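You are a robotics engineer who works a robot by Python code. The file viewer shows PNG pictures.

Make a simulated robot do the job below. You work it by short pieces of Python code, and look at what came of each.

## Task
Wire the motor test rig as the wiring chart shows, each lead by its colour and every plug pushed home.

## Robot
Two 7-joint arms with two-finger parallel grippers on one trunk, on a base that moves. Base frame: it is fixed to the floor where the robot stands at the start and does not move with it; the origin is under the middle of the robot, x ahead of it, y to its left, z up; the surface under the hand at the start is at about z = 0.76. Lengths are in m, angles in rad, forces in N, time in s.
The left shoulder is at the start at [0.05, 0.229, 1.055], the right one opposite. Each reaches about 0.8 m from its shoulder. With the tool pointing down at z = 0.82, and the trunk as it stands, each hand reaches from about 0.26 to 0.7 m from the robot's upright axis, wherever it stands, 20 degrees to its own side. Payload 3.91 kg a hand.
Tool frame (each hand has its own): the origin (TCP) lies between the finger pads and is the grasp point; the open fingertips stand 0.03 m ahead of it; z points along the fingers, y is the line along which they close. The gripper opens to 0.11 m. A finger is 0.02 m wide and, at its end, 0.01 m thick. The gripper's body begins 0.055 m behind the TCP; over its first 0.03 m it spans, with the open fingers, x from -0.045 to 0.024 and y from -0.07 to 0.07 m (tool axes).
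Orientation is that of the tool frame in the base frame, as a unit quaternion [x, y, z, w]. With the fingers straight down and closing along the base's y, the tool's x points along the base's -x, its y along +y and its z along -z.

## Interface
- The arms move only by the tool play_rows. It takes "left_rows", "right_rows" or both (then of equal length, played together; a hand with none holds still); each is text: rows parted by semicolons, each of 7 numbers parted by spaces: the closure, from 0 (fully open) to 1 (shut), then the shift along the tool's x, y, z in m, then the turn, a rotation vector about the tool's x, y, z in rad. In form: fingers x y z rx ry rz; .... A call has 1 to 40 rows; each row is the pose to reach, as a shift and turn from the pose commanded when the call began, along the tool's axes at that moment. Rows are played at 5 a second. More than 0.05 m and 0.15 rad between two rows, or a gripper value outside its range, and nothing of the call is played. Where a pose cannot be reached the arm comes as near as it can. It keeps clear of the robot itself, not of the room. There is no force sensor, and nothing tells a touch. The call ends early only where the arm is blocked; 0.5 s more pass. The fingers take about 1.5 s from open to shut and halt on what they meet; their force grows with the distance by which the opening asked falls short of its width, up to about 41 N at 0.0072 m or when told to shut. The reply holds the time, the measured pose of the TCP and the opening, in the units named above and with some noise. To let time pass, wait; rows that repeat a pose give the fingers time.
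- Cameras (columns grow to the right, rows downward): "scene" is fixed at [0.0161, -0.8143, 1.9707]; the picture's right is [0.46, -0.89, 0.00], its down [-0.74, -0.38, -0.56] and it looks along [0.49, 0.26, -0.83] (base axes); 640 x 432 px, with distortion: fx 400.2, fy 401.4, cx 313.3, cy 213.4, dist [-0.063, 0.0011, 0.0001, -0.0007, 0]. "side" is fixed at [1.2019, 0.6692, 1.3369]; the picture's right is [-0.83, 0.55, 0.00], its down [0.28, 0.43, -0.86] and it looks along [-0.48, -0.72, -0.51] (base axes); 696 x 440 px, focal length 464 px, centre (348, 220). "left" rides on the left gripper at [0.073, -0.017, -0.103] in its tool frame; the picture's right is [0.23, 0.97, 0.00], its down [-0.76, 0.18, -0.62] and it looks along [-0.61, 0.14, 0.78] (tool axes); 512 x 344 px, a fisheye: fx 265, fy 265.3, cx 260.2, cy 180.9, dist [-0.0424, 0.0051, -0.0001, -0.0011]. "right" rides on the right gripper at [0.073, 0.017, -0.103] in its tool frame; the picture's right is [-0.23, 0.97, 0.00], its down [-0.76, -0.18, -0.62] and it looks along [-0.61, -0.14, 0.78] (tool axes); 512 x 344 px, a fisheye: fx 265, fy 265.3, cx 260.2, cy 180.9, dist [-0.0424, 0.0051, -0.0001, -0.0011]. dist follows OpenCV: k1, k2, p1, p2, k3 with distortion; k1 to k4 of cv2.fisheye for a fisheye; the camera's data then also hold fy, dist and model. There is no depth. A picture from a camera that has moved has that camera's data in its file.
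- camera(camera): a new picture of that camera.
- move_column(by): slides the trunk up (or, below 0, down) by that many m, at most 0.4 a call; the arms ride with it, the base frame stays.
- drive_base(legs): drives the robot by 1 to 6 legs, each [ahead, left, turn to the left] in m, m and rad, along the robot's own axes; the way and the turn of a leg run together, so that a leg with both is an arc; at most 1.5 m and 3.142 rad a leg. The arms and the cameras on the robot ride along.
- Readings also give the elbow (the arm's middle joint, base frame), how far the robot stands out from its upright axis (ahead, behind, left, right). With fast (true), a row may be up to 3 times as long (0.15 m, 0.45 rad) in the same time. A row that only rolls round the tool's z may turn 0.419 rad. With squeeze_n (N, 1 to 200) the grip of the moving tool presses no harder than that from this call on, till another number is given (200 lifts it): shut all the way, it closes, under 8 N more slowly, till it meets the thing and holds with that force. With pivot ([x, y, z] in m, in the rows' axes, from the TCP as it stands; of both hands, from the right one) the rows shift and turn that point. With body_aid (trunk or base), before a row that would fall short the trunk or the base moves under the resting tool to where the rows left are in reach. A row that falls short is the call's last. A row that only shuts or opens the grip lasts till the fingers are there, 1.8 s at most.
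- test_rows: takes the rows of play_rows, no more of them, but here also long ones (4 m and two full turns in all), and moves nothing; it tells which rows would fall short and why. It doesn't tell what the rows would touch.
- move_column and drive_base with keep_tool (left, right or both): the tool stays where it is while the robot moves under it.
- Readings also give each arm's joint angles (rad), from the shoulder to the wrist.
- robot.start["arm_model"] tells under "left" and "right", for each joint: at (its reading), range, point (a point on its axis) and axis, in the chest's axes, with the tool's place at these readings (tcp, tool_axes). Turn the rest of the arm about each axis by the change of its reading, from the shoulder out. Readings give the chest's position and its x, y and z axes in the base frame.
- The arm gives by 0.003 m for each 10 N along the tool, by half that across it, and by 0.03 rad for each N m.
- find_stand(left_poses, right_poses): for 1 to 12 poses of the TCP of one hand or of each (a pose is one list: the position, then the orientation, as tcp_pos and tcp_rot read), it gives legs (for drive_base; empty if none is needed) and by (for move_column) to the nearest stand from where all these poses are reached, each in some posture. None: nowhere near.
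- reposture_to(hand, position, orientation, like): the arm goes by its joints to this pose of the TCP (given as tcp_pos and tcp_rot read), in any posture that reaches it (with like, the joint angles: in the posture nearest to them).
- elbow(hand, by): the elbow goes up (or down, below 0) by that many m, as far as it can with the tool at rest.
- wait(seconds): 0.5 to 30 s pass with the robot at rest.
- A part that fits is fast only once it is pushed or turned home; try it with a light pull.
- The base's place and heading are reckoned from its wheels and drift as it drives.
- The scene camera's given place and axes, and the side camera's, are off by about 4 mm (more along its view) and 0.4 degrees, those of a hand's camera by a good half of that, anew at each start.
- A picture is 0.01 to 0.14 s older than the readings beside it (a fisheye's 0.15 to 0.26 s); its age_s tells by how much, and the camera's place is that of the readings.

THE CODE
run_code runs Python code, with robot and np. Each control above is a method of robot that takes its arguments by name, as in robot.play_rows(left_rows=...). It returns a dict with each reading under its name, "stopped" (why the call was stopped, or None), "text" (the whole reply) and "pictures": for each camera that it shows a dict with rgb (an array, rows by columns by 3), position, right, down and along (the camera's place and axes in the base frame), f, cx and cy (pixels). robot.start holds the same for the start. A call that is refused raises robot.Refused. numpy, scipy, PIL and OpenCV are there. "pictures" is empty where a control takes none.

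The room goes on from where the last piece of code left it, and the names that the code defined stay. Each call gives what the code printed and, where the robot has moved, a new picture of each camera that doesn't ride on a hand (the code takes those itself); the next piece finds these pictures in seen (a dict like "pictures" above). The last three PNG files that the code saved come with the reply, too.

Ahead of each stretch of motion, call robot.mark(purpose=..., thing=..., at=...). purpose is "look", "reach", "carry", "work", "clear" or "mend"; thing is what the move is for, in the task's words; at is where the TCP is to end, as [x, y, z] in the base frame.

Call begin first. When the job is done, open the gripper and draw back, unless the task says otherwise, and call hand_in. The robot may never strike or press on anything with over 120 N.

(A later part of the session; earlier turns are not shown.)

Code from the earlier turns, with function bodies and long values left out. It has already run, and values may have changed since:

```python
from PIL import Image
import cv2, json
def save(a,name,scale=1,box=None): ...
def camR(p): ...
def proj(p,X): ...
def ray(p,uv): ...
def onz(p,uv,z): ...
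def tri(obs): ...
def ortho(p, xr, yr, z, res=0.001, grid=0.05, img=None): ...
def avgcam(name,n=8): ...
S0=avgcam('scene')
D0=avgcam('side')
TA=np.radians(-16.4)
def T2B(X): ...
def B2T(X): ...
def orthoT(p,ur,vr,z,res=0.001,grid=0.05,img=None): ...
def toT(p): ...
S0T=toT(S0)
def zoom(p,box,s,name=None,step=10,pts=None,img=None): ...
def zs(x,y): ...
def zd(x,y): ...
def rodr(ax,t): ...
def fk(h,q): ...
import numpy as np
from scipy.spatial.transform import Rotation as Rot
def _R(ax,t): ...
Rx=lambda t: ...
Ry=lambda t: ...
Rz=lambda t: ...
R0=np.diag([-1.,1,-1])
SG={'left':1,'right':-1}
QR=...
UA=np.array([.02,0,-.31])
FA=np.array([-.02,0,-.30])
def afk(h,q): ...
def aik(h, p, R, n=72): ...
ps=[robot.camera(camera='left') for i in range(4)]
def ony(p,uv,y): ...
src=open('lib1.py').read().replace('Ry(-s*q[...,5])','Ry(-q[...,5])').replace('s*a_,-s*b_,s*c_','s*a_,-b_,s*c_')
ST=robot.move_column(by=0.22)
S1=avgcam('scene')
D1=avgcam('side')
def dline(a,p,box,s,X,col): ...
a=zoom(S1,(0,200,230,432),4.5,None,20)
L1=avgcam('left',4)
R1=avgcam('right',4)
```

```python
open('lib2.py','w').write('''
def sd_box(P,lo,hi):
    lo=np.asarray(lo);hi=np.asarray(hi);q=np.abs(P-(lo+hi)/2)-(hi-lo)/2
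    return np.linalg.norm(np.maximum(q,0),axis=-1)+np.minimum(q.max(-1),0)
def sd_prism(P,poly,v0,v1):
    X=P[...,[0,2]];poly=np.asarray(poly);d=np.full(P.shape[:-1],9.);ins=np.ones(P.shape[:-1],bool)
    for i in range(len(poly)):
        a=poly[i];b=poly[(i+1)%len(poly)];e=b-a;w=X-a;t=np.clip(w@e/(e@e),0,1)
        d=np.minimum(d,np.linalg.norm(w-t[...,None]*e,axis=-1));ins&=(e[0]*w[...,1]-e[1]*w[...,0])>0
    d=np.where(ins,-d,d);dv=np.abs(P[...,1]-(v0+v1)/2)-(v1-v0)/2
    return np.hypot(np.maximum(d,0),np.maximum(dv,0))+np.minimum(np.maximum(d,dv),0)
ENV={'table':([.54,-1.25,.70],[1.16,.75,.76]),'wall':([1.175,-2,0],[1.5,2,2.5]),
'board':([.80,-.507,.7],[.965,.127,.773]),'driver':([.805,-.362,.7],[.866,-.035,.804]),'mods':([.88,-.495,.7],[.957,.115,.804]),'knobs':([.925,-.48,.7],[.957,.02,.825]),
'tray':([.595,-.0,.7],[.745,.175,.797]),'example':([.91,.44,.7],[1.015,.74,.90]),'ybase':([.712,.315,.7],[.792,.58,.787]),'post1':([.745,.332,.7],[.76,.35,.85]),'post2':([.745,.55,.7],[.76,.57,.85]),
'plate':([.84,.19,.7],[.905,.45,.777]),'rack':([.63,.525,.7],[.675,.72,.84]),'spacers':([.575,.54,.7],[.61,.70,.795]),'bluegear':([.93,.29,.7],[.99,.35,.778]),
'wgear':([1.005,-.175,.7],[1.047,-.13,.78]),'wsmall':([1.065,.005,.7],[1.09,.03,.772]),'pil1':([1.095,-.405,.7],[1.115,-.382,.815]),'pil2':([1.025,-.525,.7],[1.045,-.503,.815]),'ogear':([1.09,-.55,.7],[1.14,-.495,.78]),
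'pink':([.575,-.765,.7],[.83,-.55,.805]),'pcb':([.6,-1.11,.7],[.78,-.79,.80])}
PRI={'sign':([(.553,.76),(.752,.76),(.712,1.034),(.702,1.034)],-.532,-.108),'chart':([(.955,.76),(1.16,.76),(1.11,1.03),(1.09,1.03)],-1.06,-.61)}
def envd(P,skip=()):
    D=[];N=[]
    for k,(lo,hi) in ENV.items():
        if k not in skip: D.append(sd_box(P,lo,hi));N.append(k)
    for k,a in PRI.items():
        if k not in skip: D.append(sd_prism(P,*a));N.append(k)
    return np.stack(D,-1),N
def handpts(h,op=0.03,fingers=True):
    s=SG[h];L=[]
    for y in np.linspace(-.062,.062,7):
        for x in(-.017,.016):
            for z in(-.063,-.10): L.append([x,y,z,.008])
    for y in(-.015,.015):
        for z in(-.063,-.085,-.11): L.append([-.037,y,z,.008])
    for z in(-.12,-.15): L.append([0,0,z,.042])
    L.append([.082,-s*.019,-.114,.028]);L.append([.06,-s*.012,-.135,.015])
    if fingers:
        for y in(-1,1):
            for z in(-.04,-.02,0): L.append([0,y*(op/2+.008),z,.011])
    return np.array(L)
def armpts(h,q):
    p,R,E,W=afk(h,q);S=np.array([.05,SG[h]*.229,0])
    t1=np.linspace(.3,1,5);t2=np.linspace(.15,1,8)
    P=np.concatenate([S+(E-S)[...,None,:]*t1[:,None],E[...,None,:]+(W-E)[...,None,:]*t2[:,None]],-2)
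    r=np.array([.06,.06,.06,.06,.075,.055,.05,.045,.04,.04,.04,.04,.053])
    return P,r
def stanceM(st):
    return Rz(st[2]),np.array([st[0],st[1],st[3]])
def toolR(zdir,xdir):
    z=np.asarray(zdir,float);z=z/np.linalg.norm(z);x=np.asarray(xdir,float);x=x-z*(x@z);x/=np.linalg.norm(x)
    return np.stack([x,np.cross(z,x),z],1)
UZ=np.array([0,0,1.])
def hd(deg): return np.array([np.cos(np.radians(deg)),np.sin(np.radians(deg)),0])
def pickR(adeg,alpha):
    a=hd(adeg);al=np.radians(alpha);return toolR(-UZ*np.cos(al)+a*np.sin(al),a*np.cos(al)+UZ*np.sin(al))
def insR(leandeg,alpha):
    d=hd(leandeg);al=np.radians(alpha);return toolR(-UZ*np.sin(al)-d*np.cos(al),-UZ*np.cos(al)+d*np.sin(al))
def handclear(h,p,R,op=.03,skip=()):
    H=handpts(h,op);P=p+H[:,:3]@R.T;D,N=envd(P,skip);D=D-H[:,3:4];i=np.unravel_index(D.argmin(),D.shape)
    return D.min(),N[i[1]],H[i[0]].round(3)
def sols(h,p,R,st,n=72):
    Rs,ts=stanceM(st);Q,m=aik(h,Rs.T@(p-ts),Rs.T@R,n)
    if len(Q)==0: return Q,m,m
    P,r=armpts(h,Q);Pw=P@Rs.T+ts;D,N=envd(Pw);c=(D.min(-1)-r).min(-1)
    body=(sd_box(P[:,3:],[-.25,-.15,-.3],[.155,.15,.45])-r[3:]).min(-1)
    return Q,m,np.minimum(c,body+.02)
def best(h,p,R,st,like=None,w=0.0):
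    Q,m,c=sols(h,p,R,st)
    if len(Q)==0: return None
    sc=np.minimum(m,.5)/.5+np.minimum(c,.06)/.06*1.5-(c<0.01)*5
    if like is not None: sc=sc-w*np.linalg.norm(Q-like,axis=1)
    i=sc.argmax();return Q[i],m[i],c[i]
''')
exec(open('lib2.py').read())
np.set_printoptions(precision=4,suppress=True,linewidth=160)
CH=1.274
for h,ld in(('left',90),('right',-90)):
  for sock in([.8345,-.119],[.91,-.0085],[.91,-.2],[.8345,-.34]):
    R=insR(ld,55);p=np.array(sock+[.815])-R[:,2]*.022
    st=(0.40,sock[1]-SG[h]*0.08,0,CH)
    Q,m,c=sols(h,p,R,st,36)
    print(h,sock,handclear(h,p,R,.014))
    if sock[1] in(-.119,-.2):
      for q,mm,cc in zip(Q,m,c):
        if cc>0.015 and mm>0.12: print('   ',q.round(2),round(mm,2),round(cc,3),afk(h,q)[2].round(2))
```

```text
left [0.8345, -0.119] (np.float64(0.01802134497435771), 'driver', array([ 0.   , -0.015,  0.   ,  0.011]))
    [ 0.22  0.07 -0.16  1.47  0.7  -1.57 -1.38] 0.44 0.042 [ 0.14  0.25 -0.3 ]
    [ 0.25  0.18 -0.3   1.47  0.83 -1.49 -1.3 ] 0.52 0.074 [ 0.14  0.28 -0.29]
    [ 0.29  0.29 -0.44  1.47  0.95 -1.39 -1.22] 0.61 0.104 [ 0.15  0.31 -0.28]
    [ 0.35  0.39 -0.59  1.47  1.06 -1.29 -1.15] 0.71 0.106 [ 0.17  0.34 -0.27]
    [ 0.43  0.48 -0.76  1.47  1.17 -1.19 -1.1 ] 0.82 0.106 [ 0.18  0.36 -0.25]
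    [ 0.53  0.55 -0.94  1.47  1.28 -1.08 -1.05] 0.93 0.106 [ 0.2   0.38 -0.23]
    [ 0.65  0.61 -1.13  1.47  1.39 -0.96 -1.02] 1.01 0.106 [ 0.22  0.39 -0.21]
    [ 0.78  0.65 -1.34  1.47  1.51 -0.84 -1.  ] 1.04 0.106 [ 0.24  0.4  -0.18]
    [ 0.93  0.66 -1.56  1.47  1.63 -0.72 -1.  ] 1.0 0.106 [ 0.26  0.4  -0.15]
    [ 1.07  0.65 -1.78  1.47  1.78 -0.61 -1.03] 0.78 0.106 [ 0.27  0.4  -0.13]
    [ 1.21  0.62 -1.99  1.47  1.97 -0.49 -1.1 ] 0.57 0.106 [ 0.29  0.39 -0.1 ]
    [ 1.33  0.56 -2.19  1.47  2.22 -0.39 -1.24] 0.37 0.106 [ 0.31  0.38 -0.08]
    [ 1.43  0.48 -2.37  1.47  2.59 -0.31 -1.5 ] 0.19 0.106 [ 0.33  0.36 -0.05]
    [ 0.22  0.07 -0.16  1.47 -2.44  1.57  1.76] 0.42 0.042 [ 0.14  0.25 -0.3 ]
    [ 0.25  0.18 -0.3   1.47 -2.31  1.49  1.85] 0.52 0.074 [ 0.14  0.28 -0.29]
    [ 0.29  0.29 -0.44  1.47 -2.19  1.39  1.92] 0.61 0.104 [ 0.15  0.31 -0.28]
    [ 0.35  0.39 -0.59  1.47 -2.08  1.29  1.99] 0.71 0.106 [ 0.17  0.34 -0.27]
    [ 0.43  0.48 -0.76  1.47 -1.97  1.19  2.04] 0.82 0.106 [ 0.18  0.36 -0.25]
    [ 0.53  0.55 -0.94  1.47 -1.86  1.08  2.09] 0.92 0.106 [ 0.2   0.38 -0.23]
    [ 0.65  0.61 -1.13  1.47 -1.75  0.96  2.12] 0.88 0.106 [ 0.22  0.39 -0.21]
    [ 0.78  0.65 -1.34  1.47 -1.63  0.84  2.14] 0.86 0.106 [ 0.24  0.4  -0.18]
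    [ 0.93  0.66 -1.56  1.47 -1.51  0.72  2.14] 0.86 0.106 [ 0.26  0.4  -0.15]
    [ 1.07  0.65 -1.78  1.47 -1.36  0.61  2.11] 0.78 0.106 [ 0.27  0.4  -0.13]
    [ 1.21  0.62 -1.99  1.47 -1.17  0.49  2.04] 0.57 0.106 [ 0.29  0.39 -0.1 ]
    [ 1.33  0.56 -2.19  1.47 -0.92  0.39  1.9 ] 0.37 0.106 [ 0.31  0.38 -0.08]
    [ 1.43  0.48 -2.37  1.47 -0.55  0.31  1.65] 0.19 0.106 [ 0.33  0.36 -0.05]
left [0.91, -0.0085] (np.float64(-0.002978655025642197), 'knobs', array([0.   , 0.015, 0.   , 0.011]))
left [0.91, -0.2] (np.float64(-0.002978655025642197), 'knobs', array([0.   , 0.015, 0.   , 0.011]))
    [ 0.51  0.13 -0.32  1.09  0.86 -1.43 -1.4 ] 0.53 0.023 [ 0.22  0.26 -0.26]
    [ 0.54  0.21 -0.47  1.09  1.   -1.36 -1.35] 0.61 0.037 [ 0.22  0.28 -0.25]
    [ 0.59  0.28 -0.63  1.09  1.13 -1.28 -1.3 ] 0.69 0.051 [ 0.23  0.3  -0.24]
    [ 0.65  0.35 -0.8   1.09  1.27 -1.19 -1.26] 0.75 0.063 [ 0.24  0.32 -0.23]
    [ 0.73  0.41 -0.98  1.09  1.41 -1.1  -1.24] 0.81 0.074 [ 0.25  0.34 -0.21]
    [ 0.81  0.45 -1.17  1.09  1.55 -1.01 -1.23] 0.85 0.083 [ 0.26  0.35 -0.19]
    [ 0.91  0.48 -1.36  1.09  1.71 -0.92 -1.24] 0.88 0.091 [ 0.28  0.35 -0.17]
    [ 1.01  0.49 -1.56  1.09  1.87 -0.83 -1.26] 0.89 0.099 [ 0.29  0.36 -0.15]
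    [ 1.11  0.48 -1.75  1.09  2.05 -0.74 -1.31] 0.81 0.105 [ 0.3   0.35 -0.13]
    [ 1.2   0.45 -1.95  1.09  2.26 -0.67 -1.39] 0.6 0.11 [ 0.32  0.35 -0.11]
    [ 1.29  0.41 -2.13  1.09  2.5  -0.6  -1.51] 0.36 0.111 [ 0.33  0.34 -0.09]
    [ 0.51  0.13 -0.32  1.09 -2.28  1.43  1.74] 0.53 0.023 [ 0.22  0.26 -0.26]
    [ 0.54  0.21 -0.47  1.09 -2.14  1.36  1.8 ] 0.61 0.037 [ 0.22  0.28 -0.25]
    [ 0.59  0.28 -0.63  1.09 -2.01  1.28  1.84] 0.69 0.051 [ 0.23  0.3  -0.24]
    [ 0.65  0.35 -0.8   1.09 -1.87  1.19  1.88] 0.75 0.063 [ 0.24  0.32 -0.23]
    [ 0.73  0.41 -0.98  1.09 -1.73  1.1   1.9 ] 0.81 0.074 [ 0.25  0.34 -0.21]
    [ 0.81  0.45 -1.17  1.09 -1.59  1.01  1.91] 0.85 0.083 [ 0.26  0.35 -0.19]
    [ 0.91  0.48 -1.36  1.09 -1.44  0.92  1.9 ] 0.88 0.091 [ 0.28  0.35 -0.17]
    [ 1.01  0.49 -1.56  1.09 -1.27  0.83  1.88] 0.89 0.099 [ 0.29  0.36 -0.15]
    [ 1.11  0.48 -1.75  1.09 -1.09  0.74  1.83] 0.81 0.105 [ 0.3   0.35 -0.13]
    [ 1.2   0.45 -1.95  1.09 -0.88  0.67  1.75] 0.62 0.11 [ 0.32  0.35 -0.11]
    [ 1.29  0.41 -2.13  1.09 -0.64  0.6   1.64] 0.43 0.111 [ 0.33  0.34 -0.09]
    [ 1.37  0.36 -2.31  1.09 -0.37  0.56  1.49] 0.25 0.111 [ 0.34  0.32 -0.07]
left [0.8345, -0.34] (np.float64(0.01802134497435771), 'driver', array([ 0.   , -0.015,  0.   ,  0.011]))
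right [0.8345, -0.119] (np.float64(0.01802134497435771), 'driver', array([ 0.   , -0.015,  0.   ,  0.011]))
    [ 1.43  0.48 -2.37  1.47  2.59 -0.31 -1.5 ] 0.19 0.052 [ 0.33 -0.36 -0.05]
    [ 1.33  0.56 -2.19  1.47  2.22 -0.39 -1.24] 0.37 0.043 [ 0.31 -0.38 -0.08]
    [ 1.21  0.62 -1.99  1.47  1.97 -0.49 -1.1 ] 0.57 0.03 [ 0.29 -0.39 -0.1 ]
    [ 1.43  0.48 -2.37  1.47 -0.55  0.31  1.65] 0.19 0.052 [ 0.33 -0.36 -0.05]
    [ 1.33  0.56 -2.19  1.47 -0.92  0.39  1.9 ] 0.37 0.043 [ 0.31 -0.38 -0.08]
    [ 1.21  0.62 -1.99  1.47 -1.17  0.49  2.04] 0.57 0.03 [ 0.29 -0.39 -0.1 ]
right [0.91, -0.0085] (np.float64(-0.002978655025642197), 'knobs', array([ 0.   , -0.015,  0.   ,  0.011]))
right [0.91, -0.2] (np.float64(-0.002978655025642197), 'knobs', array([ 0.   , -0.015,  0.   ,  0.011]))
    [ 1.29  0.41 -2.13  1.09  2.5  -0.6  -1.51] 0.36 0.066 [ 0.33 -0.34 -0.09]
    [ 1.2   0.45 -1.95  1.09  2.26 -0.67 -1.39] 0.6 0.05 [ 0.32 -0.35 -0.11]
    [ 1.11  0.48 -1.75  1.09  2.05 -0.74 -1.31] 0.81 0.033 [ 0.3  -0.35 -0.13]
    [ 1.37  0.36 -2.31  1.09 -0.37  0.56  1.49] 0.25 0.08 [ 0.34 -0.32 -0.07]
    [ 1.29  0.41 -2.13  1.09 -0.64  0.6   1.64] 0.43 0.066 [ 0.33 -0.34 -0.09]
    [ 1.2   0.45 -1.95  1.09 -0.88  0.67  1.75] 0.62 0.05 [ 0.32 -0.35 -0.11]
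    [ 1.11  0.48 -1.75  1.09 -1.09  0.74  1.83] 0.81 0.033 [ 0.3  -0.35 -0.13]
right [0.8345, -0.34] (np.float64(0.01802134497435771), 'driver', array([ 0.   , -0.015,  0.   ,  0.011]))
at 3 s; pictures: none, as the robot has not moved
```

```python
S1T=toT(S1);D1T=toT(D1)
def both(ur,vr,z,res,name):
    Image.fromarray(np.hstack([ortho(S1T,ur,vr,z,res,0.05),ortho(D1T,ur,vr,z,res,0.05)])).save(name)
both((0.52,0.82),(0.17,0.52),0.77,0.0005,'a.png')
for h,pl in(('right',[.668,.343]),('left',[.638,.358])):
  for st in[(0.40,0.2,0),(0.3,0.15,0),(0.25,0.1,0),(0.25,0.05,.4),(0.2,0.1,.4),(0.3,0.1,.4),(0.2,0.05,.6),(0.3,-0.05,0),(0.3,0.0,.3)]:
    R=pickR(52,58);p=np.array(pl+[.768])-R[:,2]*.022
    b=best(h,p,R,st+(CH,))
    print(h,st,None if b is None else (b[0].round(2),round(b[1],2),round(b[2],3)))
print(handclear(h,p,R,.024))
```

```text
right (0.4, 0.2, 0) (array([ 0.05,  0.21, -1.3 ,  1.53, -0.63, -0.47, -2.26]), np.float64(0.61), np.float64(0.019))
right (0.3, 0.15, 0) (array([ 0.69, -0.01, -1.89,  1.2 , -0.52, -0.58, -1.54]), np.float64(0.4), np.float64(0.042))
right (0.25, 0.1, 0) (array([ 0.91, -0.33, -2.32,  0.83, -0.42, -0.49, -1.01]), np.float64(0.07), np.float64(0.036))
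right (0.25, 0.05, 0.4) (array([ 0.62,  0.04, -1.54,  1.04, -0.51, -0.61, -1.59]), np.float64(0.44), np.float64(0.042))
right (0.2, 0.1, 0.4) (array([ 0.71,  0.2 , -1.63,  1.12, -0.5 , -0.55, -1.47]), np.float64(0.6), np.float64(0.042))
right (0.3, 0.1, 0.4) (array([ 0.89,  0.09, -2.14,  1.33, -0.39, -0.95, -1.13]), np.float64(0.43), np.float64(0.04))
right (0.2, 0.05, 0.6) (array([ 0.69,  0.27, -1.55,  1.13, -0.48, -0.65, -1.44]), np.float64(0.67), np.float64(0.042))
right (0.3, -0.05, 0) None
right (0.3, 0.0, 0.3) (array([ 0.88, -0.38, -2.31,  0.75, -0.17, -0.69, -1.07]), np.float64(0.02), np.float64(0.028))
left (0.4, 0.2, 0) (array([-0.3 ,  0.14, -0.94,  1.6 ,  2.03,  1.69,  1.96]), np.float64(0.31), np.float64(0.013))
left (0.3, 0.15, 0) (array([ 0.98,  0.18, -2.36,  1.56,  0.52, -1.83, -0.2 ]), np.float64(0.17), np.float64(0.062))
left (0.25, 0.1, 0) (array([ 0.01,  0.31, -0.8 ,  1.53, -0.78, -1.52, -1.31]), np.float64(0.49), np.float64(0.06))
left (0.25, 0.05, 0.4) (array([ 0.4 ,  0.23, -1.24,  1.29, -0.56, -1.39, -1.3 ]), np.float64(0.62), np.float64(0.06))
left (0.2, 0.1, 0.4) (array([ 0.79,  0.01, -1.85,  1.02, -0.02, -1.46, -0.96]), np.float64(0.41), np.float64(0.059))
left (0.3, 0.1, 0.4) (array([ 0.62,  0.23, -1.78,  1.41, -0.25, -1.67, -0.96]), np.float64(0.33), np.float64(0.062))
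left (0.2, 0.05, 0.6) (array([ 0.97, -0.2 , -2.27,  0.83,  0.29, -1.22, -0.86]), np.float64(0.2), np.float64(0.055))
left (0.3, -0.05, 0) (array([-0.41,  0.17, -0.04,  1.7 , -0.94, -0.91, -1.62]), np.float64(0.58), np.float64(0.062))
left (0.3, 0.0, 0.3) (array([-0.08,  0.26, -0.61,  1.54, -0.89, -1.14, -1.55]), np.float64(0.66), np.float64(0.062))
(np.float64(0.008658223813130538), 'table', array([ 0.   , -0.02 ,  0.   ,  0.011]))
at 3 s; pictures: a.png
```

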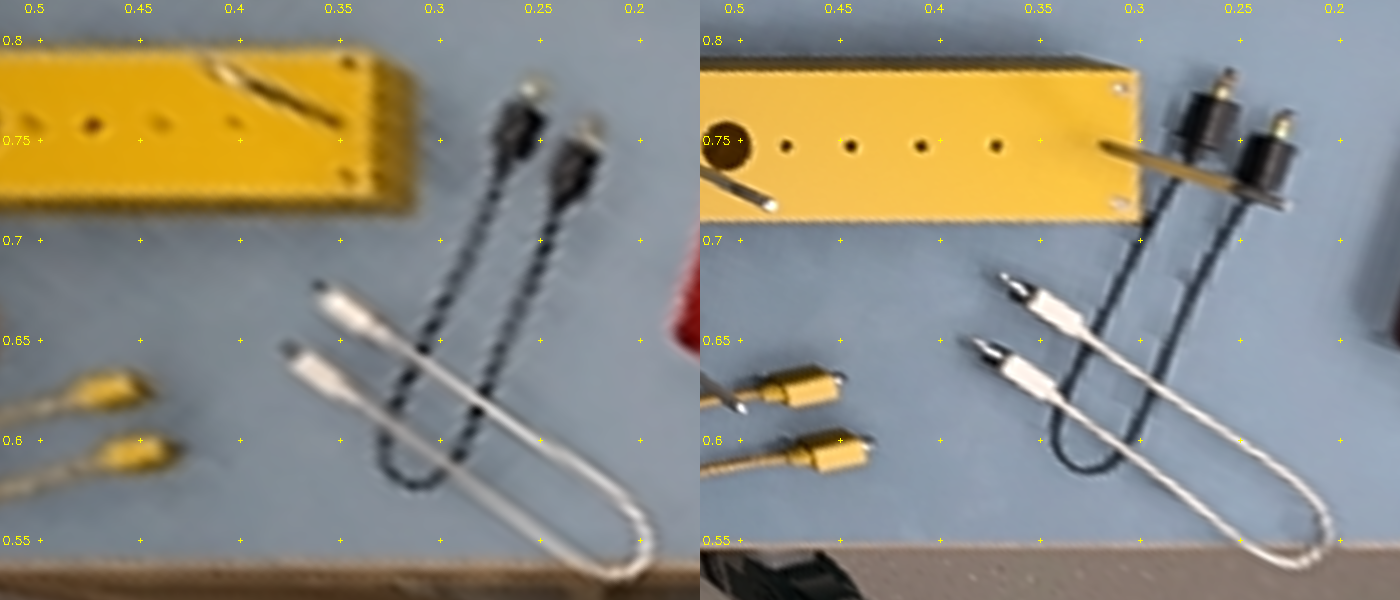

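```python
def toolcam(p,st,h):
    R=Rot.from_quat(st[h+'_tcp_rot']).as_matrix();t=np.array(st[h+'_tcp_pos']);q=dict(p)
    q['position']=R.T@(p['position']-t)
    for k in('right','down','along'): q[k]=R.T@p[k]
    return q
ims=[]
for h,p in(('left',L1),('right',R1)):
    q=toolcam(p,ST,h);print(h,q['position'],q['right'],q['down'],q['along'])
    row=[]
    for sy in(-1,1):
        pts=np.array([[x,sy*y,z] for x in(-.01,.01) for y in(.055,.065) for z in(.03,0)]+[[x,sy*.055,-.03] for x in(-.01,.01)])
        uv=proj(q,pts);c=uv.mean(0).astype(int)
        row.append(zoom(p,(c[0]-55,c[1]-45,c[0]+55,c[1]+55),6,None,10,uv))
    ims.append(np.hstack(row))
Image.fromarray(np.vstack(ims)).save('a.png')
```

```text
left [ 0.0727 -0.0157 -0.1035] [0.227  0.9739 0.0009] [-0.7607  0.1778 -0.6243] [-0.6082  0.1411  0.7812]
right [ 0.072   0.0167 -0.1052] [-0.2264  0.974  -0.0003] [-0.7618 -0.1773 -0.623 ] [-0.6069 -0.1408  0.7822]
at 3 s; pictures: a.png
```

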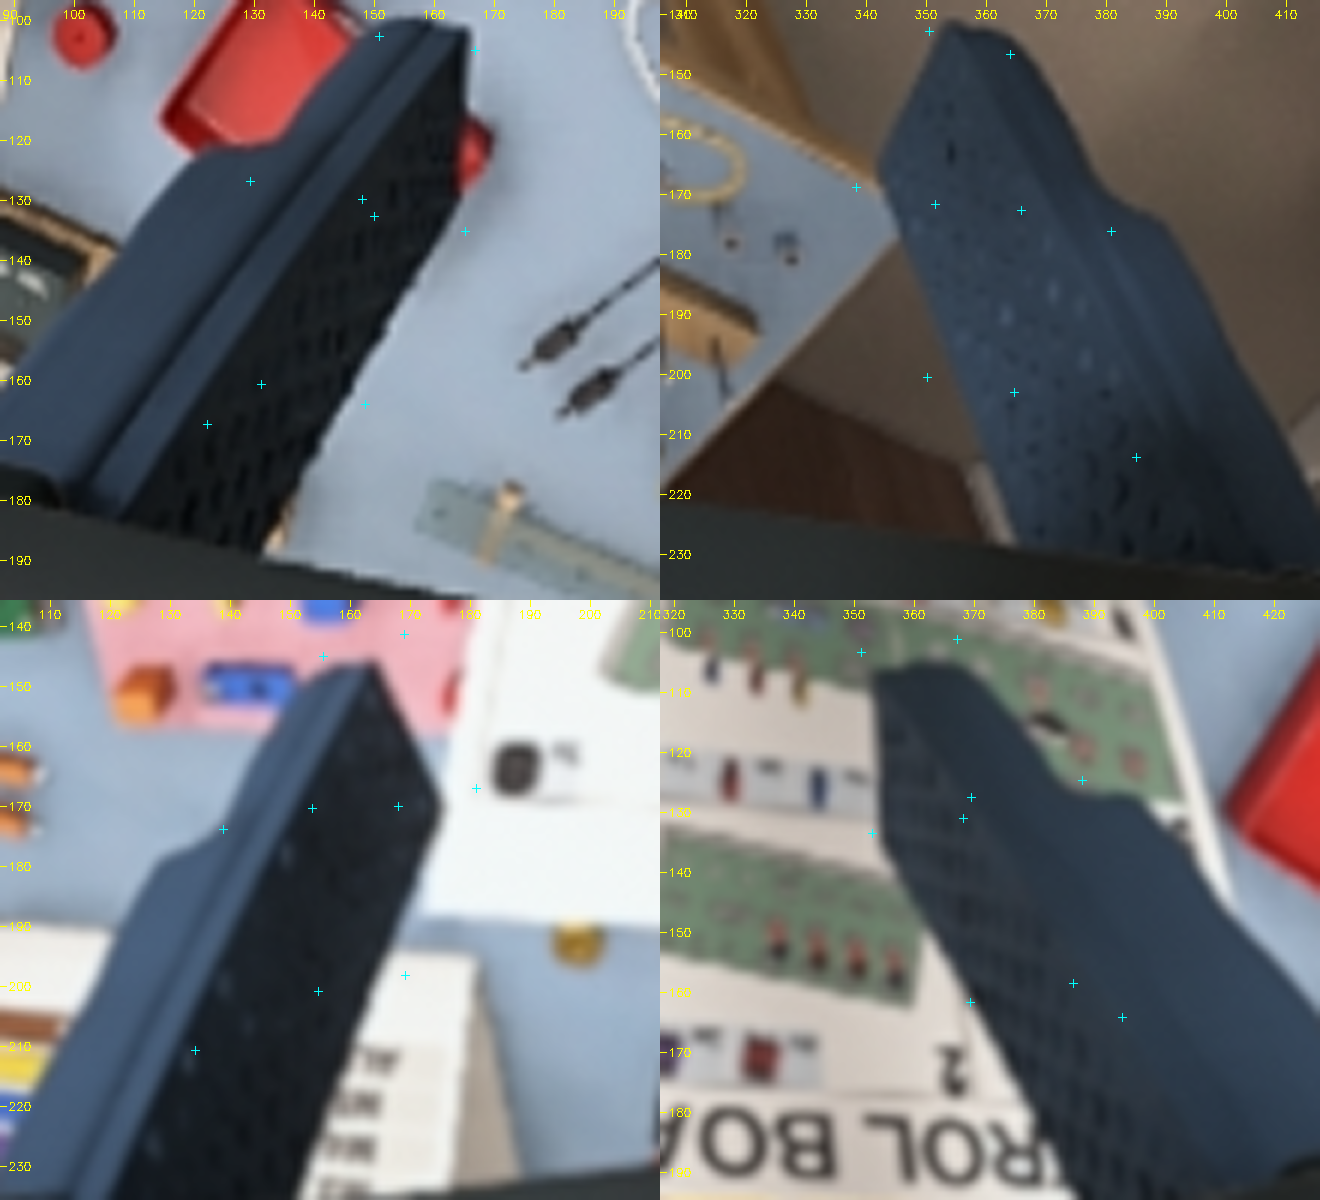

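```python
open('lib3.py','w').write('''
def nomcam(h):
    s=SG[h];al=np.array([-.6069,s*.1420,.7819]);al/=np.linalg.norm(al);rt=np.array([s*.2278,.9737,0]);rt-=al*(al@rt);rt/=np.linalg.norm(rt)
    return np.array([.073,-s*.017,-.103]),np.stack([rt,np.cross(al,rt),al],1)
def toolB(p,h):
    tc,Rc=nomcam(h);Rw=Rot.from_matrix(camR(p).T).as_matrix()@Rc.T
    return p['position']-Rw@tc,Rw
def GM(g=None):
    g=G if g is None else g
    return Rz(g[2]),np.array([g[0],g[1],0])
def truecam(h,pt,Rt,p,he=None):
    he=HE[h] if he is None else he
    tc,Rc=nomcam(h);Rw=Rt@Rc@Rot.from_rotvec(he[3:]).as_matrix();q=dict(p)
    q['position']=pt+Rt@(tc+he[:3]);q['right'],q['down'],q['along']=Rw.T
    return q
def snap(h,n=4,tag=None):
    p=avgcam(h,n);p['h']=h;p['tB']=toolB(p,h);p['gi']=GI;p['op']=ST.get(h+'_opening');p['clock']=ST['clock']
    if tag: SN[tag]=p
    return p
def toolT(p,g=None):
    Rg,tg=GM(GS[p['gi']] if g is None else g);return Rg@p['tB'][0]+tg,Rg@p['tB'][1]
def cT(p,g=None,he=None):
    if isinstance(p,str): p=SN[p]
    return truecam(p['h'],*toolT(p,g),p,he)
def cTool(p):
    if isinstance(p,str): p=SN[p]
    return truecam(p['h'],np.zeros(3),np.eye(3),p)
def cur(h):
    p=robot.camera(camera=h)['pictures'][h];t,R=toolB(p,h);Rg,tg=GM();return Rg@t+tg,Rg@R
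def stance():
    x,y,a=ST['robot x, y, heading'];Rg,tg=GM();c=Rg@np.array(ST['chest position'])+tg
    ax=np.array(ST['chest axes'])[0]
    return (c[0],c[1],a+G[2],c[2])
def qnow(h): return np.array(ST[h+'_joint angles'])
def upd(r):
    global ST
    ST=r
    if r['stopped']: print('STOPPED:',r['stopped'])
    return r
def status():
    st=stance();print('t',ST['clock'],'stance',np.round(st,4))
    for h in('left','right'):
        p,R=cur(h);q=qnow(h);P,r=armpts(h,q);Rs,ts=stanceM(st);D,N=envd(P@Rs.T+ts);D=D-r[:,None];i=np.unravel_index(D.argmin(),D.shape)
        print(h,'p',p.round(4),'z',R[:,2].round(3),'x',R[:,0].round(3),'op',ST[h+'_opening'],'q',q.round(2),'armclr %.3f %s'%(D.min(),N[i[1]]))
def cl(op): return float(np.clip(1-op/.11,0,1))
def timeline(p0,R0_,c0,keys,v=.2,w=.62,sm=.6):
    # keys: dicts p,R,c,T(min duration),v
    ts=[0];P=[p0];Q=[Rot.from_matrix(R0_).as_quat()];C=[c0]
    for k in keys:
        p=np.asarray(k.get('p',P[-1]),float);q=Rot.from_matrix(k['R']).as_quat() if 'R' in k else Q[-1]
        if q@Q[-1]<0:q=-q
        ang=2*np.arccos(min(1,q@Q[-1]));c=k.get('c',C[-1])
        T=max(np.linalg.norm(p-P[-1])/k.get('v',v),ang/k.get('w',w),abs(c-C[-1])*1.5,k.get('T',0),.02)
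        ts.append(ts[-1]+T);P.append(p);Q.append(q);C.append(c)
    from scipy.spatial.transform import Slerp
    dt=.02;n=max(1,int(round(sm/dt)));t=np.arange(-n,int(np.ceil((ts[-1]+sm)/.2-1e-6))*10+1)*dt;tc=np.clip(t,0,ts[-1])
    P=np.array(P);X=np.stack([np.interp(tc,ts,P[:,i]) for i in range(3)]+[np.interp(tc,ts,C)],1)
    q=Slerp(ts,Rot.from_quat(Q))(tc).as_quat()
    for i in range(1,len(q)):
        if q[i]@q[i-1]<0:q[i]=-q[i]
    X=np.c_[X,q];k=np.hanning(n+3)[1:-1];k/=k.sum()
    X=np.stack([np.convolve(X[:,i],k,'valid') for i in range(8)],1)[10::10]
    return [(x[:3],Rot.from_quat(x[4:]).as_matrix(),float(np.clip(x[3],0,1))) for x in X]
def rowstr(p0,R0_,tl):
    return '; '.join('%.4f %.5f %.5f %.5f %.5f %.5f %.5f'%(c,*(R0_.T@(p-p0)),*Rot.from_matrix(R0_.T@R).as_rotvec()) for p,R,c in tl)
def jac(h,q):
    p,R,P,A=fk(h,q);return p,R,np.vstack([np.cross(A,p-P).T,A.T])
def simarm(h,q,tl,st):
    Rs,ts=stanceM(st);out=[];q=np.array(q,float)
    for p,R,c in tl:
        pc=Rs.T@(p-ts);Rc=Rs.T@R
        for it in range(25):
            p1,R1,J=jac(h,q);e=np.r_[pc-p1,Rot.from_matrix(Rc@R1.T).as_rotvec()]
            if np.abs(e).max()<2e-4:break
            W=np.ones(7);Ws=np.diag([1,1,1,.3,.3,.3]);Jw=Ws@J;ew=Ws@e
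            for k in range(3):
                dq=W*(Jw.T@np.linalg.solve((Jw*W)@Jw.T+1e-4*np.eye(6),ew));dq*=min(1,.1/max(np.abs(dq).max(),1e-9))
                bad=((q+dq<QR[:,0]+.03)&(dq<0))|((q+dq>QR[:,1]-.03)&(dq>0))
                if not (bad&(W>0)).any():break
                W[bad]=0
            q=q+dq
        out.append(np.r_[q,np.linalg.norm(e[:3])+.3*np.linalg.norm(e[3:])])
    return np.array(out)
def check(h,tl,st=None,q=None,skip=(),verbose=True):
    st=stance() if st is None else st;o=simarm(h,qnow(h) if q is None else q,tl,st);Q=o[:,:7];Rs,ts=stanceM(st)
    P,r=armpts(h,Q);Pw=P@Rs.T+ts;D,N=envd(Pw);D=D-r[:,None];i=np.unravel_index(D.argmin(),D.shape)
    hc=[handclear(h,p,R,.11*(1-c),skip) for p,R,c in tl];j=int(np.argmin([x[0] for x in hc]))
    mg=np.minimum(Q-QR[:,0],QR[:,1]-Q)
    if verbose: print(h,'rows',len(tl),'err %.4f'%o[:,7].max(),'arm %.3f %s row %d'%(D.min(),N[i[2]],i[0]),'hand %.3f %s row %d'%(hc[j][0],hc[j][1],j),'margin %.2f j%d'%(mg.min(),mg.min(0).argmin()+1),'qend',Q[-1].round(2))
    return dict(Q=Q,err=o[:,7].max(),arm=D.min(),hand=hc[j][0],mg=mg.min(),Pw=Pw,r=r)
def allpts(h,tl,ck):
    out=[]
    for (p,R,c),Pw in zip(tl,ck['Pw']):
        H=handpts(h,.11*(1-c));out.append(np.r_[np.c_[p+H[:,:3]@R.T,H[:,3]],np.c_[Pw,ck['r']]])
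    return np.array(out)
def plan(left=None,right=None,skip=(),test=True,**kw):
    pl={}
    for h,keys in(('left',left),('right',right)):
        p0,R0_=cur(h);pl[h]=dict(p0=p0,R0=R0_,tl=timeline(p0,R0_,CL[h],keys,**kw) if keys else [(p0,R0_,CL[h])],on=bool(keys))
    n=max(len(pl[h]['tl']) for h in pl);A=[]
    for h in pl:
        d=pl[h];d['tl']+=[d['tl'][-1]]*(n-len(d['tl']));d['ck']=check(h,d['tl'],skip=skip,verbose=d['on']);A.append(allpts(h,d['tl'],d['ck']))
    dd=np.linalg.norm(A[0][:,:,None,:3]-A[1][:,None,:,:3],axis=-1)-A[0][:,:,None,3]-A[1][:,None,:,3]
    tip=np.array([np.linalg.norm((a[0]+a[1][:,2]*.025)-(b[0]+b[1][:,2]*.025)) for a,b in zip(pl['left']['tl'],pl['right']['tl'])])
    print('arms apart %.3f row %d; tips %.3f..%.3f end %.3f'%(dd.min(),dd.min((1,2)).argmin(),tip.min(),tip.max(),tip[-1]))
    if test and n<=40: print('test:',robot.test_rows(**{h+'_rows':rowstr(d['p0'],d['R0'],d['tl']) for h,d in pl.items() if d['on']})['text'])
    return pl
def run(pl,**kw):
    n=len(pl['left']['tl']);k=int(np.ceil(n/40));cuts=[int(round(n*i/k)) for i in range(k+1)]
    for a,b in zip(cuts[:-1],cuts[1:]):
        args={h+'_rows':rowstr(*((d['p0'],d['R0']) if a==0 else d['tl'][a-1][:2]),d['tl'][a:b]) for h,d in pl.items() if d['on']}
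        r=upd(robot.play_rows(**args,**kw))
        for h,d in pl.items(): CL[h]=d['tl'][b-1][2]
        extra=[l for l in r['text'].split('\\n') if not l.startswith(('clock','left_','right_','trunk travel','robot x','stands','chest'))]
        if extra: print(extra)
        if r['stopped']: break
    for h,d in pl.items():
        if d['on']:
            p,R=cur(h);print(h,'off target',((p-d['tl'][-1][0])*1000).round(1),'mm',Rot.from_matrix(R@d['tl'][-1][1].T).as_rotvec().round(4),'q',qnow(h).round(2),'op',ST[h+'_opening'])
    return r
def TB(p):
    Rg,tg=GM();return [float(x) for x in (Rg.T@(np.asarray(p)-tg)).round(4)]
def mark(purpose,thing,p): robot.mark(purpose=purpose,thing=thing,at=TB(p))
def repost(h,p,R,like):
    Rg,tg=GM();r=upd(robot.reposture_to(hand=h,position=TB(p),orientation=[float(x) for x in Rot.from_matrix(Rg.T@R).as_quat()],like=[float(x) for x in like]));return r
def legto(a,b):
    # one arc leg from stance a to b
    d=Rz(a[2]).T@np.array([b[0]-a[0],b[1]-a[1],0]);t=b[2]-a[2]
    if abs(t)>1e-4:
        V=np.array([[np.sin(t),-(1-np.cos(t))],[1-np.cos(t),np.sin(t)]])/t;d=np.linalg.solve(V,d[:2])
    return [float(d[0]),float(d[1]),float(t)]
def drive(*sts,**kw):
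    global G,GI
    a=stance();legs=[]
    for b in sts: legs.append(legto(a,b));a=b
    r=upd(robot.drive_base(legs=legs,**kw));GS.append(G.copy());GI=len(GS)-1;G=GS[GI]
    print('legs',np.round(legs,3).tolist(),'now',np.round(stance(),4));return r
''')
exec(open('lib3.py').read())
GS=[np.array([0,0,-TA])];GI=0;G=GS[0];HE={'left':np.zeros(6),'right':np.zeros(6)};SN={};CL={'left':0.,'right':0.}
snap('left',4,'L0');snap('right',4,'R0')
status()
res=[]
for u0 in(.2,.24,.28,.32):
  for v0 in(.1,.14,.18,.22,.26):
    st=(u0,v0,.284,CH);o=[]
    for h,pl in(('right',[.668,.343]),('left',[.638,.358])):
        R=pickR(53,58);p=np.array(pl+[.768])-R[:,2]*.022;o.append(best(h,p,R,st))
    if all(x is not None for x in o): print(st[:2],[(x[0].round(1).tolist(),round(float(x[1]),2),round(float(x[2]),3)) for x in o])
```

```text
t 3.2 stance [-0.     -0.0006  0.2842  1.2738]
left p [0.3141 0.2753 1.3278] z [ 0.002 -0.    -1.   ] x [-0.959 -0.283 -0.001] op 0.1099 q [ 2.    0.73 -1.3   1.79 -1.09  2.01 -1.92] armclr 0.656 rack
right p [ 0.5328 -0.405   1.2175] z [-0.  0. -1.] x [-0.959 -0.284  0.   ] op 0.1099 q [-0.24  1.96  0.26  1.45  1.94 -1.62 -0.02] armclr 0.358 sign
(0.2, 0.1) [([0.7, 0.1, -1.5, 1.0, -0.5, -0.4, -1.7], 0.47, 0.041), ([0.5, 0.1, -1.4, 1.1, -0.4, -1.5, -1.2], 0.51, 0.06)]
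(0.2, 0.14) [([0.4, 0.2, -1.1, 1.1, -0.3, -0.3, -2.2], 0.56, 0.041), ([0.8, 0.0, -1.9, 1.1, 0.0, -1.6, -0.9], 0.42, 0.06)]
(0.2, 0.18) [([0.9, 0.3, -1.9, 1.3, -0.6, -0.5, -1.2], 0.65, 0.041), ([1.0, -0.2, -2.3, 1.0, 0.5, -1.5, -0.7], 0.2, 0.053)]
(0.2, 0.22) [([0.8, 0.4, -1.8, 1.4, -0.6, -0.5, -1.3], 0.8, 0.041), ([0.9, -0.3, -2.3, 0.8, 0.6, -1.5, -0.7], 0.07, 0.038)]
(0.2, 0.26) [([0.4, 0.5, -1.2, 1.4, -0.4, -0.3, -2.0], 0.91, 0.041), ([0.7, -0.4, -2.0, 0.6, 0.2, -1.5, -0.9], 0.01, 0.004)]
(0.24, 0.1) [([0.6, 0.1, -1.6, 1.1, -0.5, -0.5, -1.7], 0.5, 0.041), ([0.5, 0.2, -1.4, 1.3, -0.4, -1.6, -1.1], 0.43, 0.06)]
(0.24, 0.14) [([0.9, 0.2, -2.0, 1.3, -0.5, -0.7, -1.2], 0.58, 0.041), ([0.9, 0.0, -2.2, 1.2, 0.3, -1.6, -0.6], 0.36, 0.06)]
(0.24, 0.18) [([0.5, 0.3, -1.4, 1.4, -0.5, -0.5, -1.8], 0.74, 0.041), ([0.9, -0.1, -2.2, 1.1, 0.3, -1.7, -0.7], 0.31, 0.056)]
(0.24, 0.22) [([0.5, 0.5, -1.4, 1.5, -0.6, -0.5, -1.8], 0.86, 0.041), ([0.9, -0.3, -2.3, 1.0, 0.6, -1.6, -0.6], 0.12, 0.044)]
(0.24, 0.26) [([-0.1, 0.1, -0.4, 1.5, 0.6, -0.4, 2.5], 0.52, 0.041), ([0.9, -0.4, -2.3, 0.9, 0.5, -1.6, -0.6], 0.02, 0.024)]
(0.28, 0.1) [([0.6, 0.1, -1.7, 1.2, -0.5, -0.6, -1.6], 0.5, 0.041), ([0.5, 0.3, -1.5, 1.4, -0.4, -1.7, -1.1], 0.34, 0.059)]
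(0.28, 0.14) [([0.5, 0.2, -1.5, 1.3, -0.6, -0.6, -1.7], 0.63, 0.041), ([1.0, 0.0, -2.3, 1.4, 0.4, -1.7, -0.5], 0.28, 0.06)]
(0.28, 0.18) [([0.3, 0.3, -1.3, 1.4, -0.6, -0.5, -2.0], 0.72, 0.041), ([0.9, -0.1, -2.3, 1.3, 0.4, -1.8, -0.5], 0.26, 0.06)]
(0.28, 0.22) [([0.4, 0.5, -1.4, 1.5, -0.6, -0.5, -1.7], 0.86, 0.041), ([0.9, -0.2, -2.4, 1.2, 0.5, -1.7, -0.5], 0.16, 0.045)]
(0.28, 0.26) [([0.7, 0.5, -1.9, 1.6, -0.7, -0.7, -1.3], 0.66, 0.041), ([0.9, -0.3, -2.3, 1.0, 0.5, -1.7, -0.5], 0.06, 0.028)]
(0.32, 0.1) [([0.9, -0.0, -2.2, 1.3, -0.4, -0.9, -1.1], 0.37, 0.037), ([0.9, 0.2, -2.3, 1.5, 0.2, -1.8, -0.5], 0.23, 0.06)]
(0.32, 0.14) [([0.4, 0.2, -1.5, 1.4, -0.6, -0.7, -1.8], 0.62, 0.031), ([0.9, 0.0, -2.3, 1.5, 0.3, -1.8, -0.4], 0.2, 0.06)]
(0.32, 0.18) [([0.3, 0.3, -1.4, 1.5, -0.7, -0.6, -1.8], 0.74, 0.04), ([0.9, -0.1, -2.3, 1.4, 0.4, -1.8, -0.4], 0.19, 0.06)]
(0.32, 0.22) [([0.3, 0.5, -1.4, 1.6, -0.7, -0.6, -1.7], 0.86, 0.041), ([0.9, -0.2, -2.4, 1.3, 0.5, -1.8, -0.4], 0.18, 0.044)]
(0.32, 0.26) [([0.4, 0.6, -1.5, 1.7, -0.8, -0.6, -1.6], 0.84, 0.041), ([0.9, -0.4, -2.4, 1.2, 0.6, -1.8, -0.4], 0.05, 0.03)]
at 3 s; pictures: none, as the robot has not moved
```

```python
ZT=0.76
def graspP(c,adeg,alpha,back=0.001,dz=0.001):
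    R=pickR(adeg,alpha);k=np.array([c[0],c[1],ZT+dz])-hd(adeg)*back
    return k-R@np.array([-.01,0,.03]),R
pg,Rg_=graspP([.637,.359],53,58)
pre=pg+UZ*0.12-hd(53)*0.03
mark('reach','white lead',pre)
drive((0.24,0.11,0.284))
snap('left',4,'L1');snap('right',4,'R1')
b=best('left',pre,Rg_,stance(),like=np.array([0.6,0.3,-1.4,1.4,-0.4,-1.5,-1.1]),w=1.0);print(b)
r=repost('left',pre,Rg_,b[0]);print(r['text'])
status()
p=snap('left',4,'L2');save(p['rgb'],'a.png',2.5)
Image.fromarray(np.vstack([zoom(SN['L1'],(0,0,512,260),2.5,None,50),zoom(SN['R1'],(0,0,512,260),2.5,None,50)])).save('b.png')
```

```text
legs [[0.261, 0.039, -0.0]] now [0.2329 0.1085 0.2832 1.2736]
(array([ 0.5518,  0.2657, -1.3739,  1.7365, -0.3839, -1.9404, -1.3528]), np.float64(0.06677574448052992), np.float64(0.06651085124540643))
clock: 11.2
left_tcp_pos: [0.6723, 0.1333, 0.9053]
left_tcp_rot: [0.831, 0.275, 0.459, -0.153]
left_opening: 0.1099
left_joint angles: [0.545, 0.265, -1.365, 1.737, -0.389, -1.937, -1.361]
left_elbow: [0.4644, 0.3281, 1.0158]
right_tcp_pos: [0.65, -0.5027, 1.2172]
right_tcp_rot: [0.001, 1.0, 0.0, 0.0]
right_opening: 0.1099
right_joint angles: [-0.236, 1.957, 0.255, 1.449, 1.943, -1.616, -0.019]
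right_elbow: [0.3503, -0.4776, 1.3855]
trunk travel left (down, up): [-0.493, 0.01]
robot x, y, heading: [0.2529, 0.0376, -0.003]
stands out: [0.48, 0.295, 0.347, 0.609]
chest position: [0.255, 0.0377, 1.2738]
chest axes: [[1.0, -0.0019, -0.0001], [0.0019, 1.0, 0.0001], [0.0001, -0.0001, 1.0]]
t 11.2 stance [0.234  0.1082 0.2832 1.2738]
left p [0.6064 0.319  0.9048] z [ 0.508  0.678 -0.531] x [0.323 0.422 0.847] op 0.1099 q [ 0.55  0.26 -1.36  1.74 -0.39 -1.94 -1.36] armclr 0.173 tray
right p [ 0.7656 -0.2979  1.2176] z [ 0.001 -0.001 -1.   ] x [-0.96  -0.279 -0.   ] op 0.1099 q [-0.24  1.96  0.26  1.45  1.94 -1.62 -0.02] armclr 0.325 sign
at 11 s; pictures: scene, side, a.png, b.png
```

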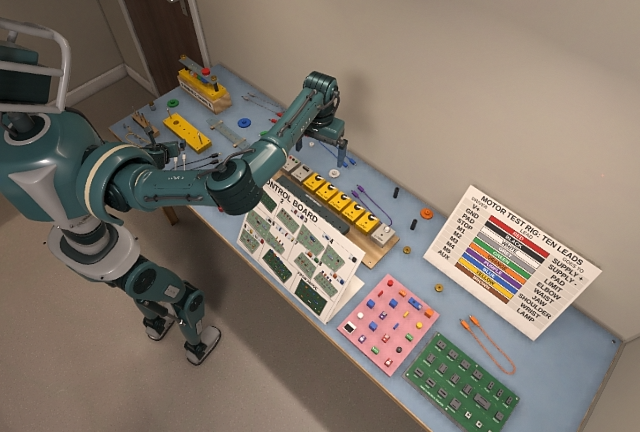

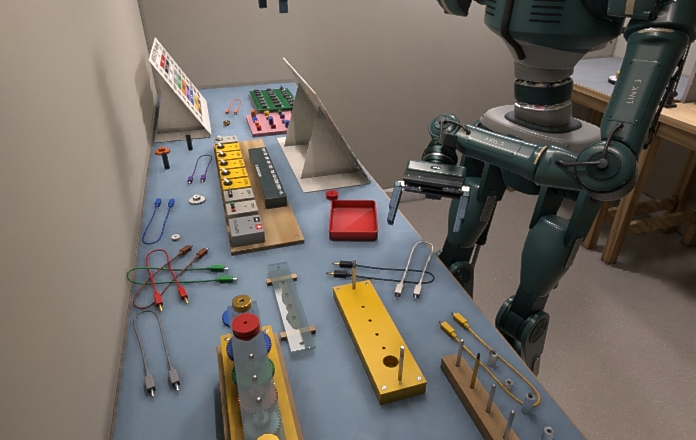

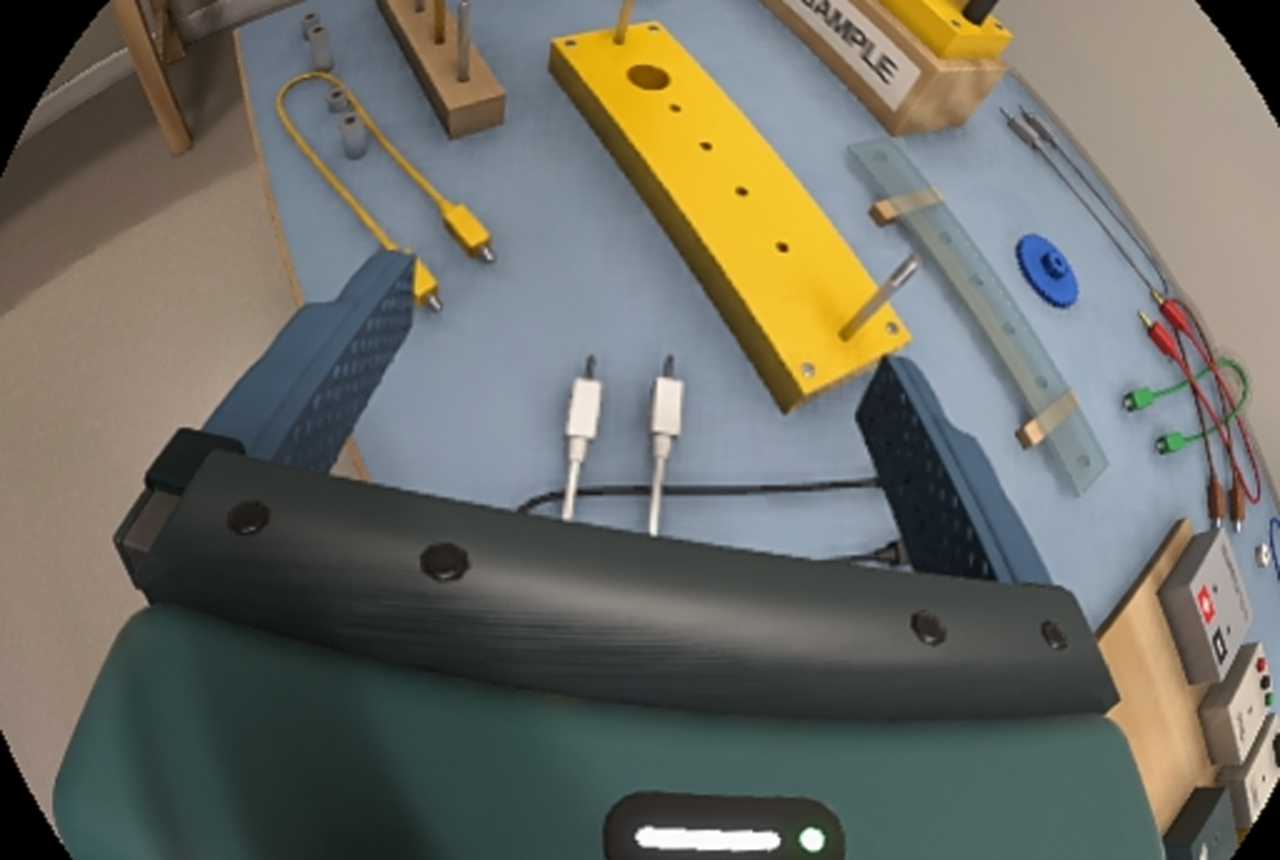

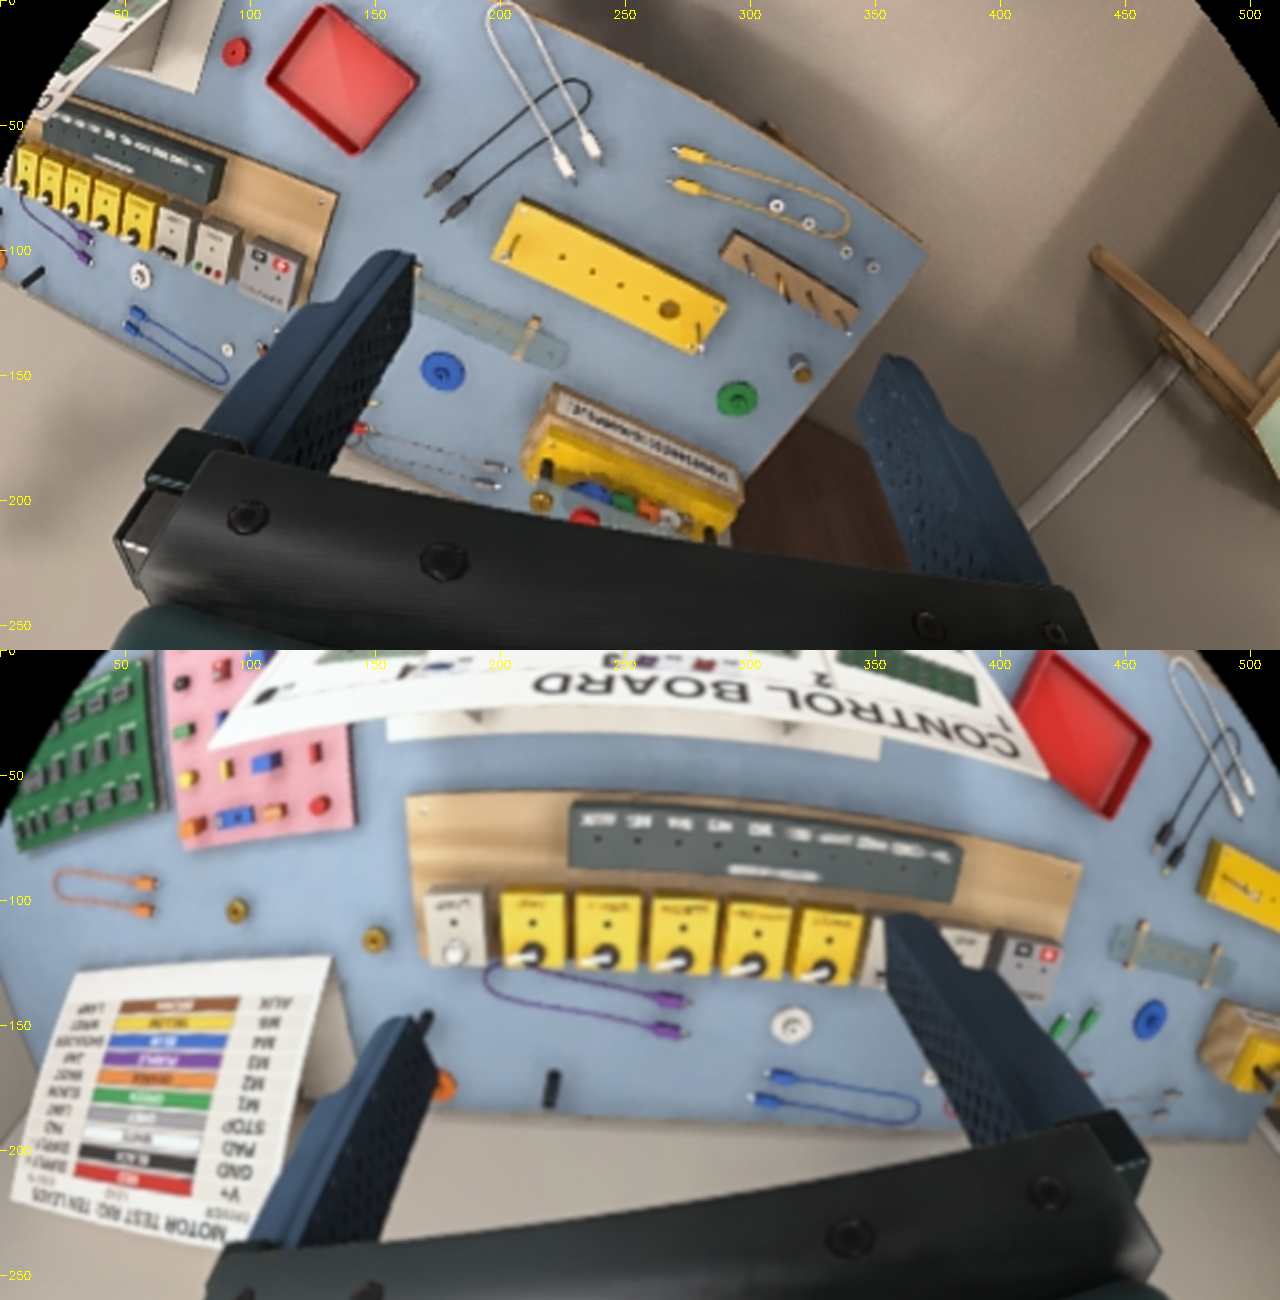

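```python
def blob(p,uv,sign=-1,r=3.,it=6,ch=None):
    g=p['rgb'].astype(float);g=g.mean(2) if ch is None else g@np.array(ch,float)
    uv=np.array(uv,float);H,W=g.shape;R=int(np.ceil(r*1.5))+1
    for i in range(it):
        x0,y0=int(round(uv[0])),int(round(uv[1]))
        if x0<R or y0<R or x0>=W-R or y0>=H-R: return None,0
        Y,X=np.mgrid[y0-R:y0+R+1,x0-R:x0+R+1];a=g[y0-R:y0+R+1,x0-R:x0+R+1];d=np.hypot(X-uv[0],Y-uv[1])
        bg=np.median(a[(d>r*.9)&(d<r*1.45)]);s=(a-bg)*sign;pk=s[d<=r].max()
        w=np.maximum(s-.25*pk,0)*np.clip(r+.5-d,0,1)
        if w.sum()<=0: return None,0
        uv=np.array([(w*X).sum(),(w*Y).sum()])/w.sum()
    return uv,pk
LM={}
for k,v in zip(['sup+','sup-','pad','limit','wrist','shoulder','elbow','waist','jaw','lamp'],[.0924,.0619,-.0085,-.0754,-.1395,-.2034,-.2671,-.3308,-.3942,-.4647]): LM[k]=np.array([.91,v,.805])
DN=['V+','GND','PAD','STOP','M1','M2','M3','M4','M5','AUX']
for i,k in enumerate(DN): LM[k]=np.array([.8345,-.0549-.0318*i,.805])
LM['scL']=np.array([.8144,.1079,.7736]);LM['scR']=np.array([.8146,-.4949,.776])
# yellow base holes from L2 and side
L2h=[(782,246),(741,191),(706,146),(675,108),(648,77)]
Dh=[(363,306),(370,320),(377,333.5),(383.5,347),(390.5,361)]
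for i,(a,b) in enumerate(zip(L2h,Dh)):
    X,e=tri([(cT('L2'),(np.array(a)+.5)/2.5-.5),(D1T,np.array(b))]);print(X,e);LM['yh%d'%i]=X
for k,a,b in[('ys0',(808,370),(366.5,283)),('ys1',(892,328),(338.3,288.6)),('ys2',(570,43),(419,378)),('ys3',(653,28),(383.5,387))]:
    X,e=tri([(cT('L2'),(np.array(a)+.5)/2.5-.5),(D1T,np.array(b))]);print(k,X,e);LM[k]=X
def showlm(p,names=None,s=2.5,box=None):
    box=box or(0,0,p['rgb'].shape[1],260);return zoom(p,box,s,None,50,proj(p,np.array([LM[k] for k in(names or LM)])))
Image.fromarray(np.vstack([showlm(cT('L1')),showlm(cT('R1'))])).save('a.png')
Image.fromarray(np.vstack([showlm(cT('L0')),showlm(cT('L2'),box=(0,0,512,344))])).save('b.png')
```

```text
[0.7521 0.3964 0.7906] [array([2.72, 0.16]), array([1.64, 0.88])]
[0.7521 0.4325 0.7902] [array([2.41, 0.14]), array([1.61, 0.74])]
[0.7519 0.4654 0.7903] [array([2.1 , 0.13]), array([1.54, 0.61])]
[0.7521 0.4963 0.7904] [array([2.21, 0.15]), array([1.78, 0.62])]
[0.752  0.5255 0.7898] [array([2.  , 0.14]), array([1.76, 0.53])]
ys0 [0.725  0.3375 0.7904] [array([3.11, 0.21]), array([1.57, 0.92])]
ys1 [0.7804 0.338  0.7902] [array([2.79, 0.17]), array([1.49, 1.13])]
ys2 [0.7244 0.5685 0.7909] [array([1.87, 0.17]), array([1.83, 0.31])]
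ys3 [0.7799 0.5687 0.7911] [array([1.87, 0.14]), array([1.91, 0.59])]
at 11 s; pictures: a.png, b.png
```

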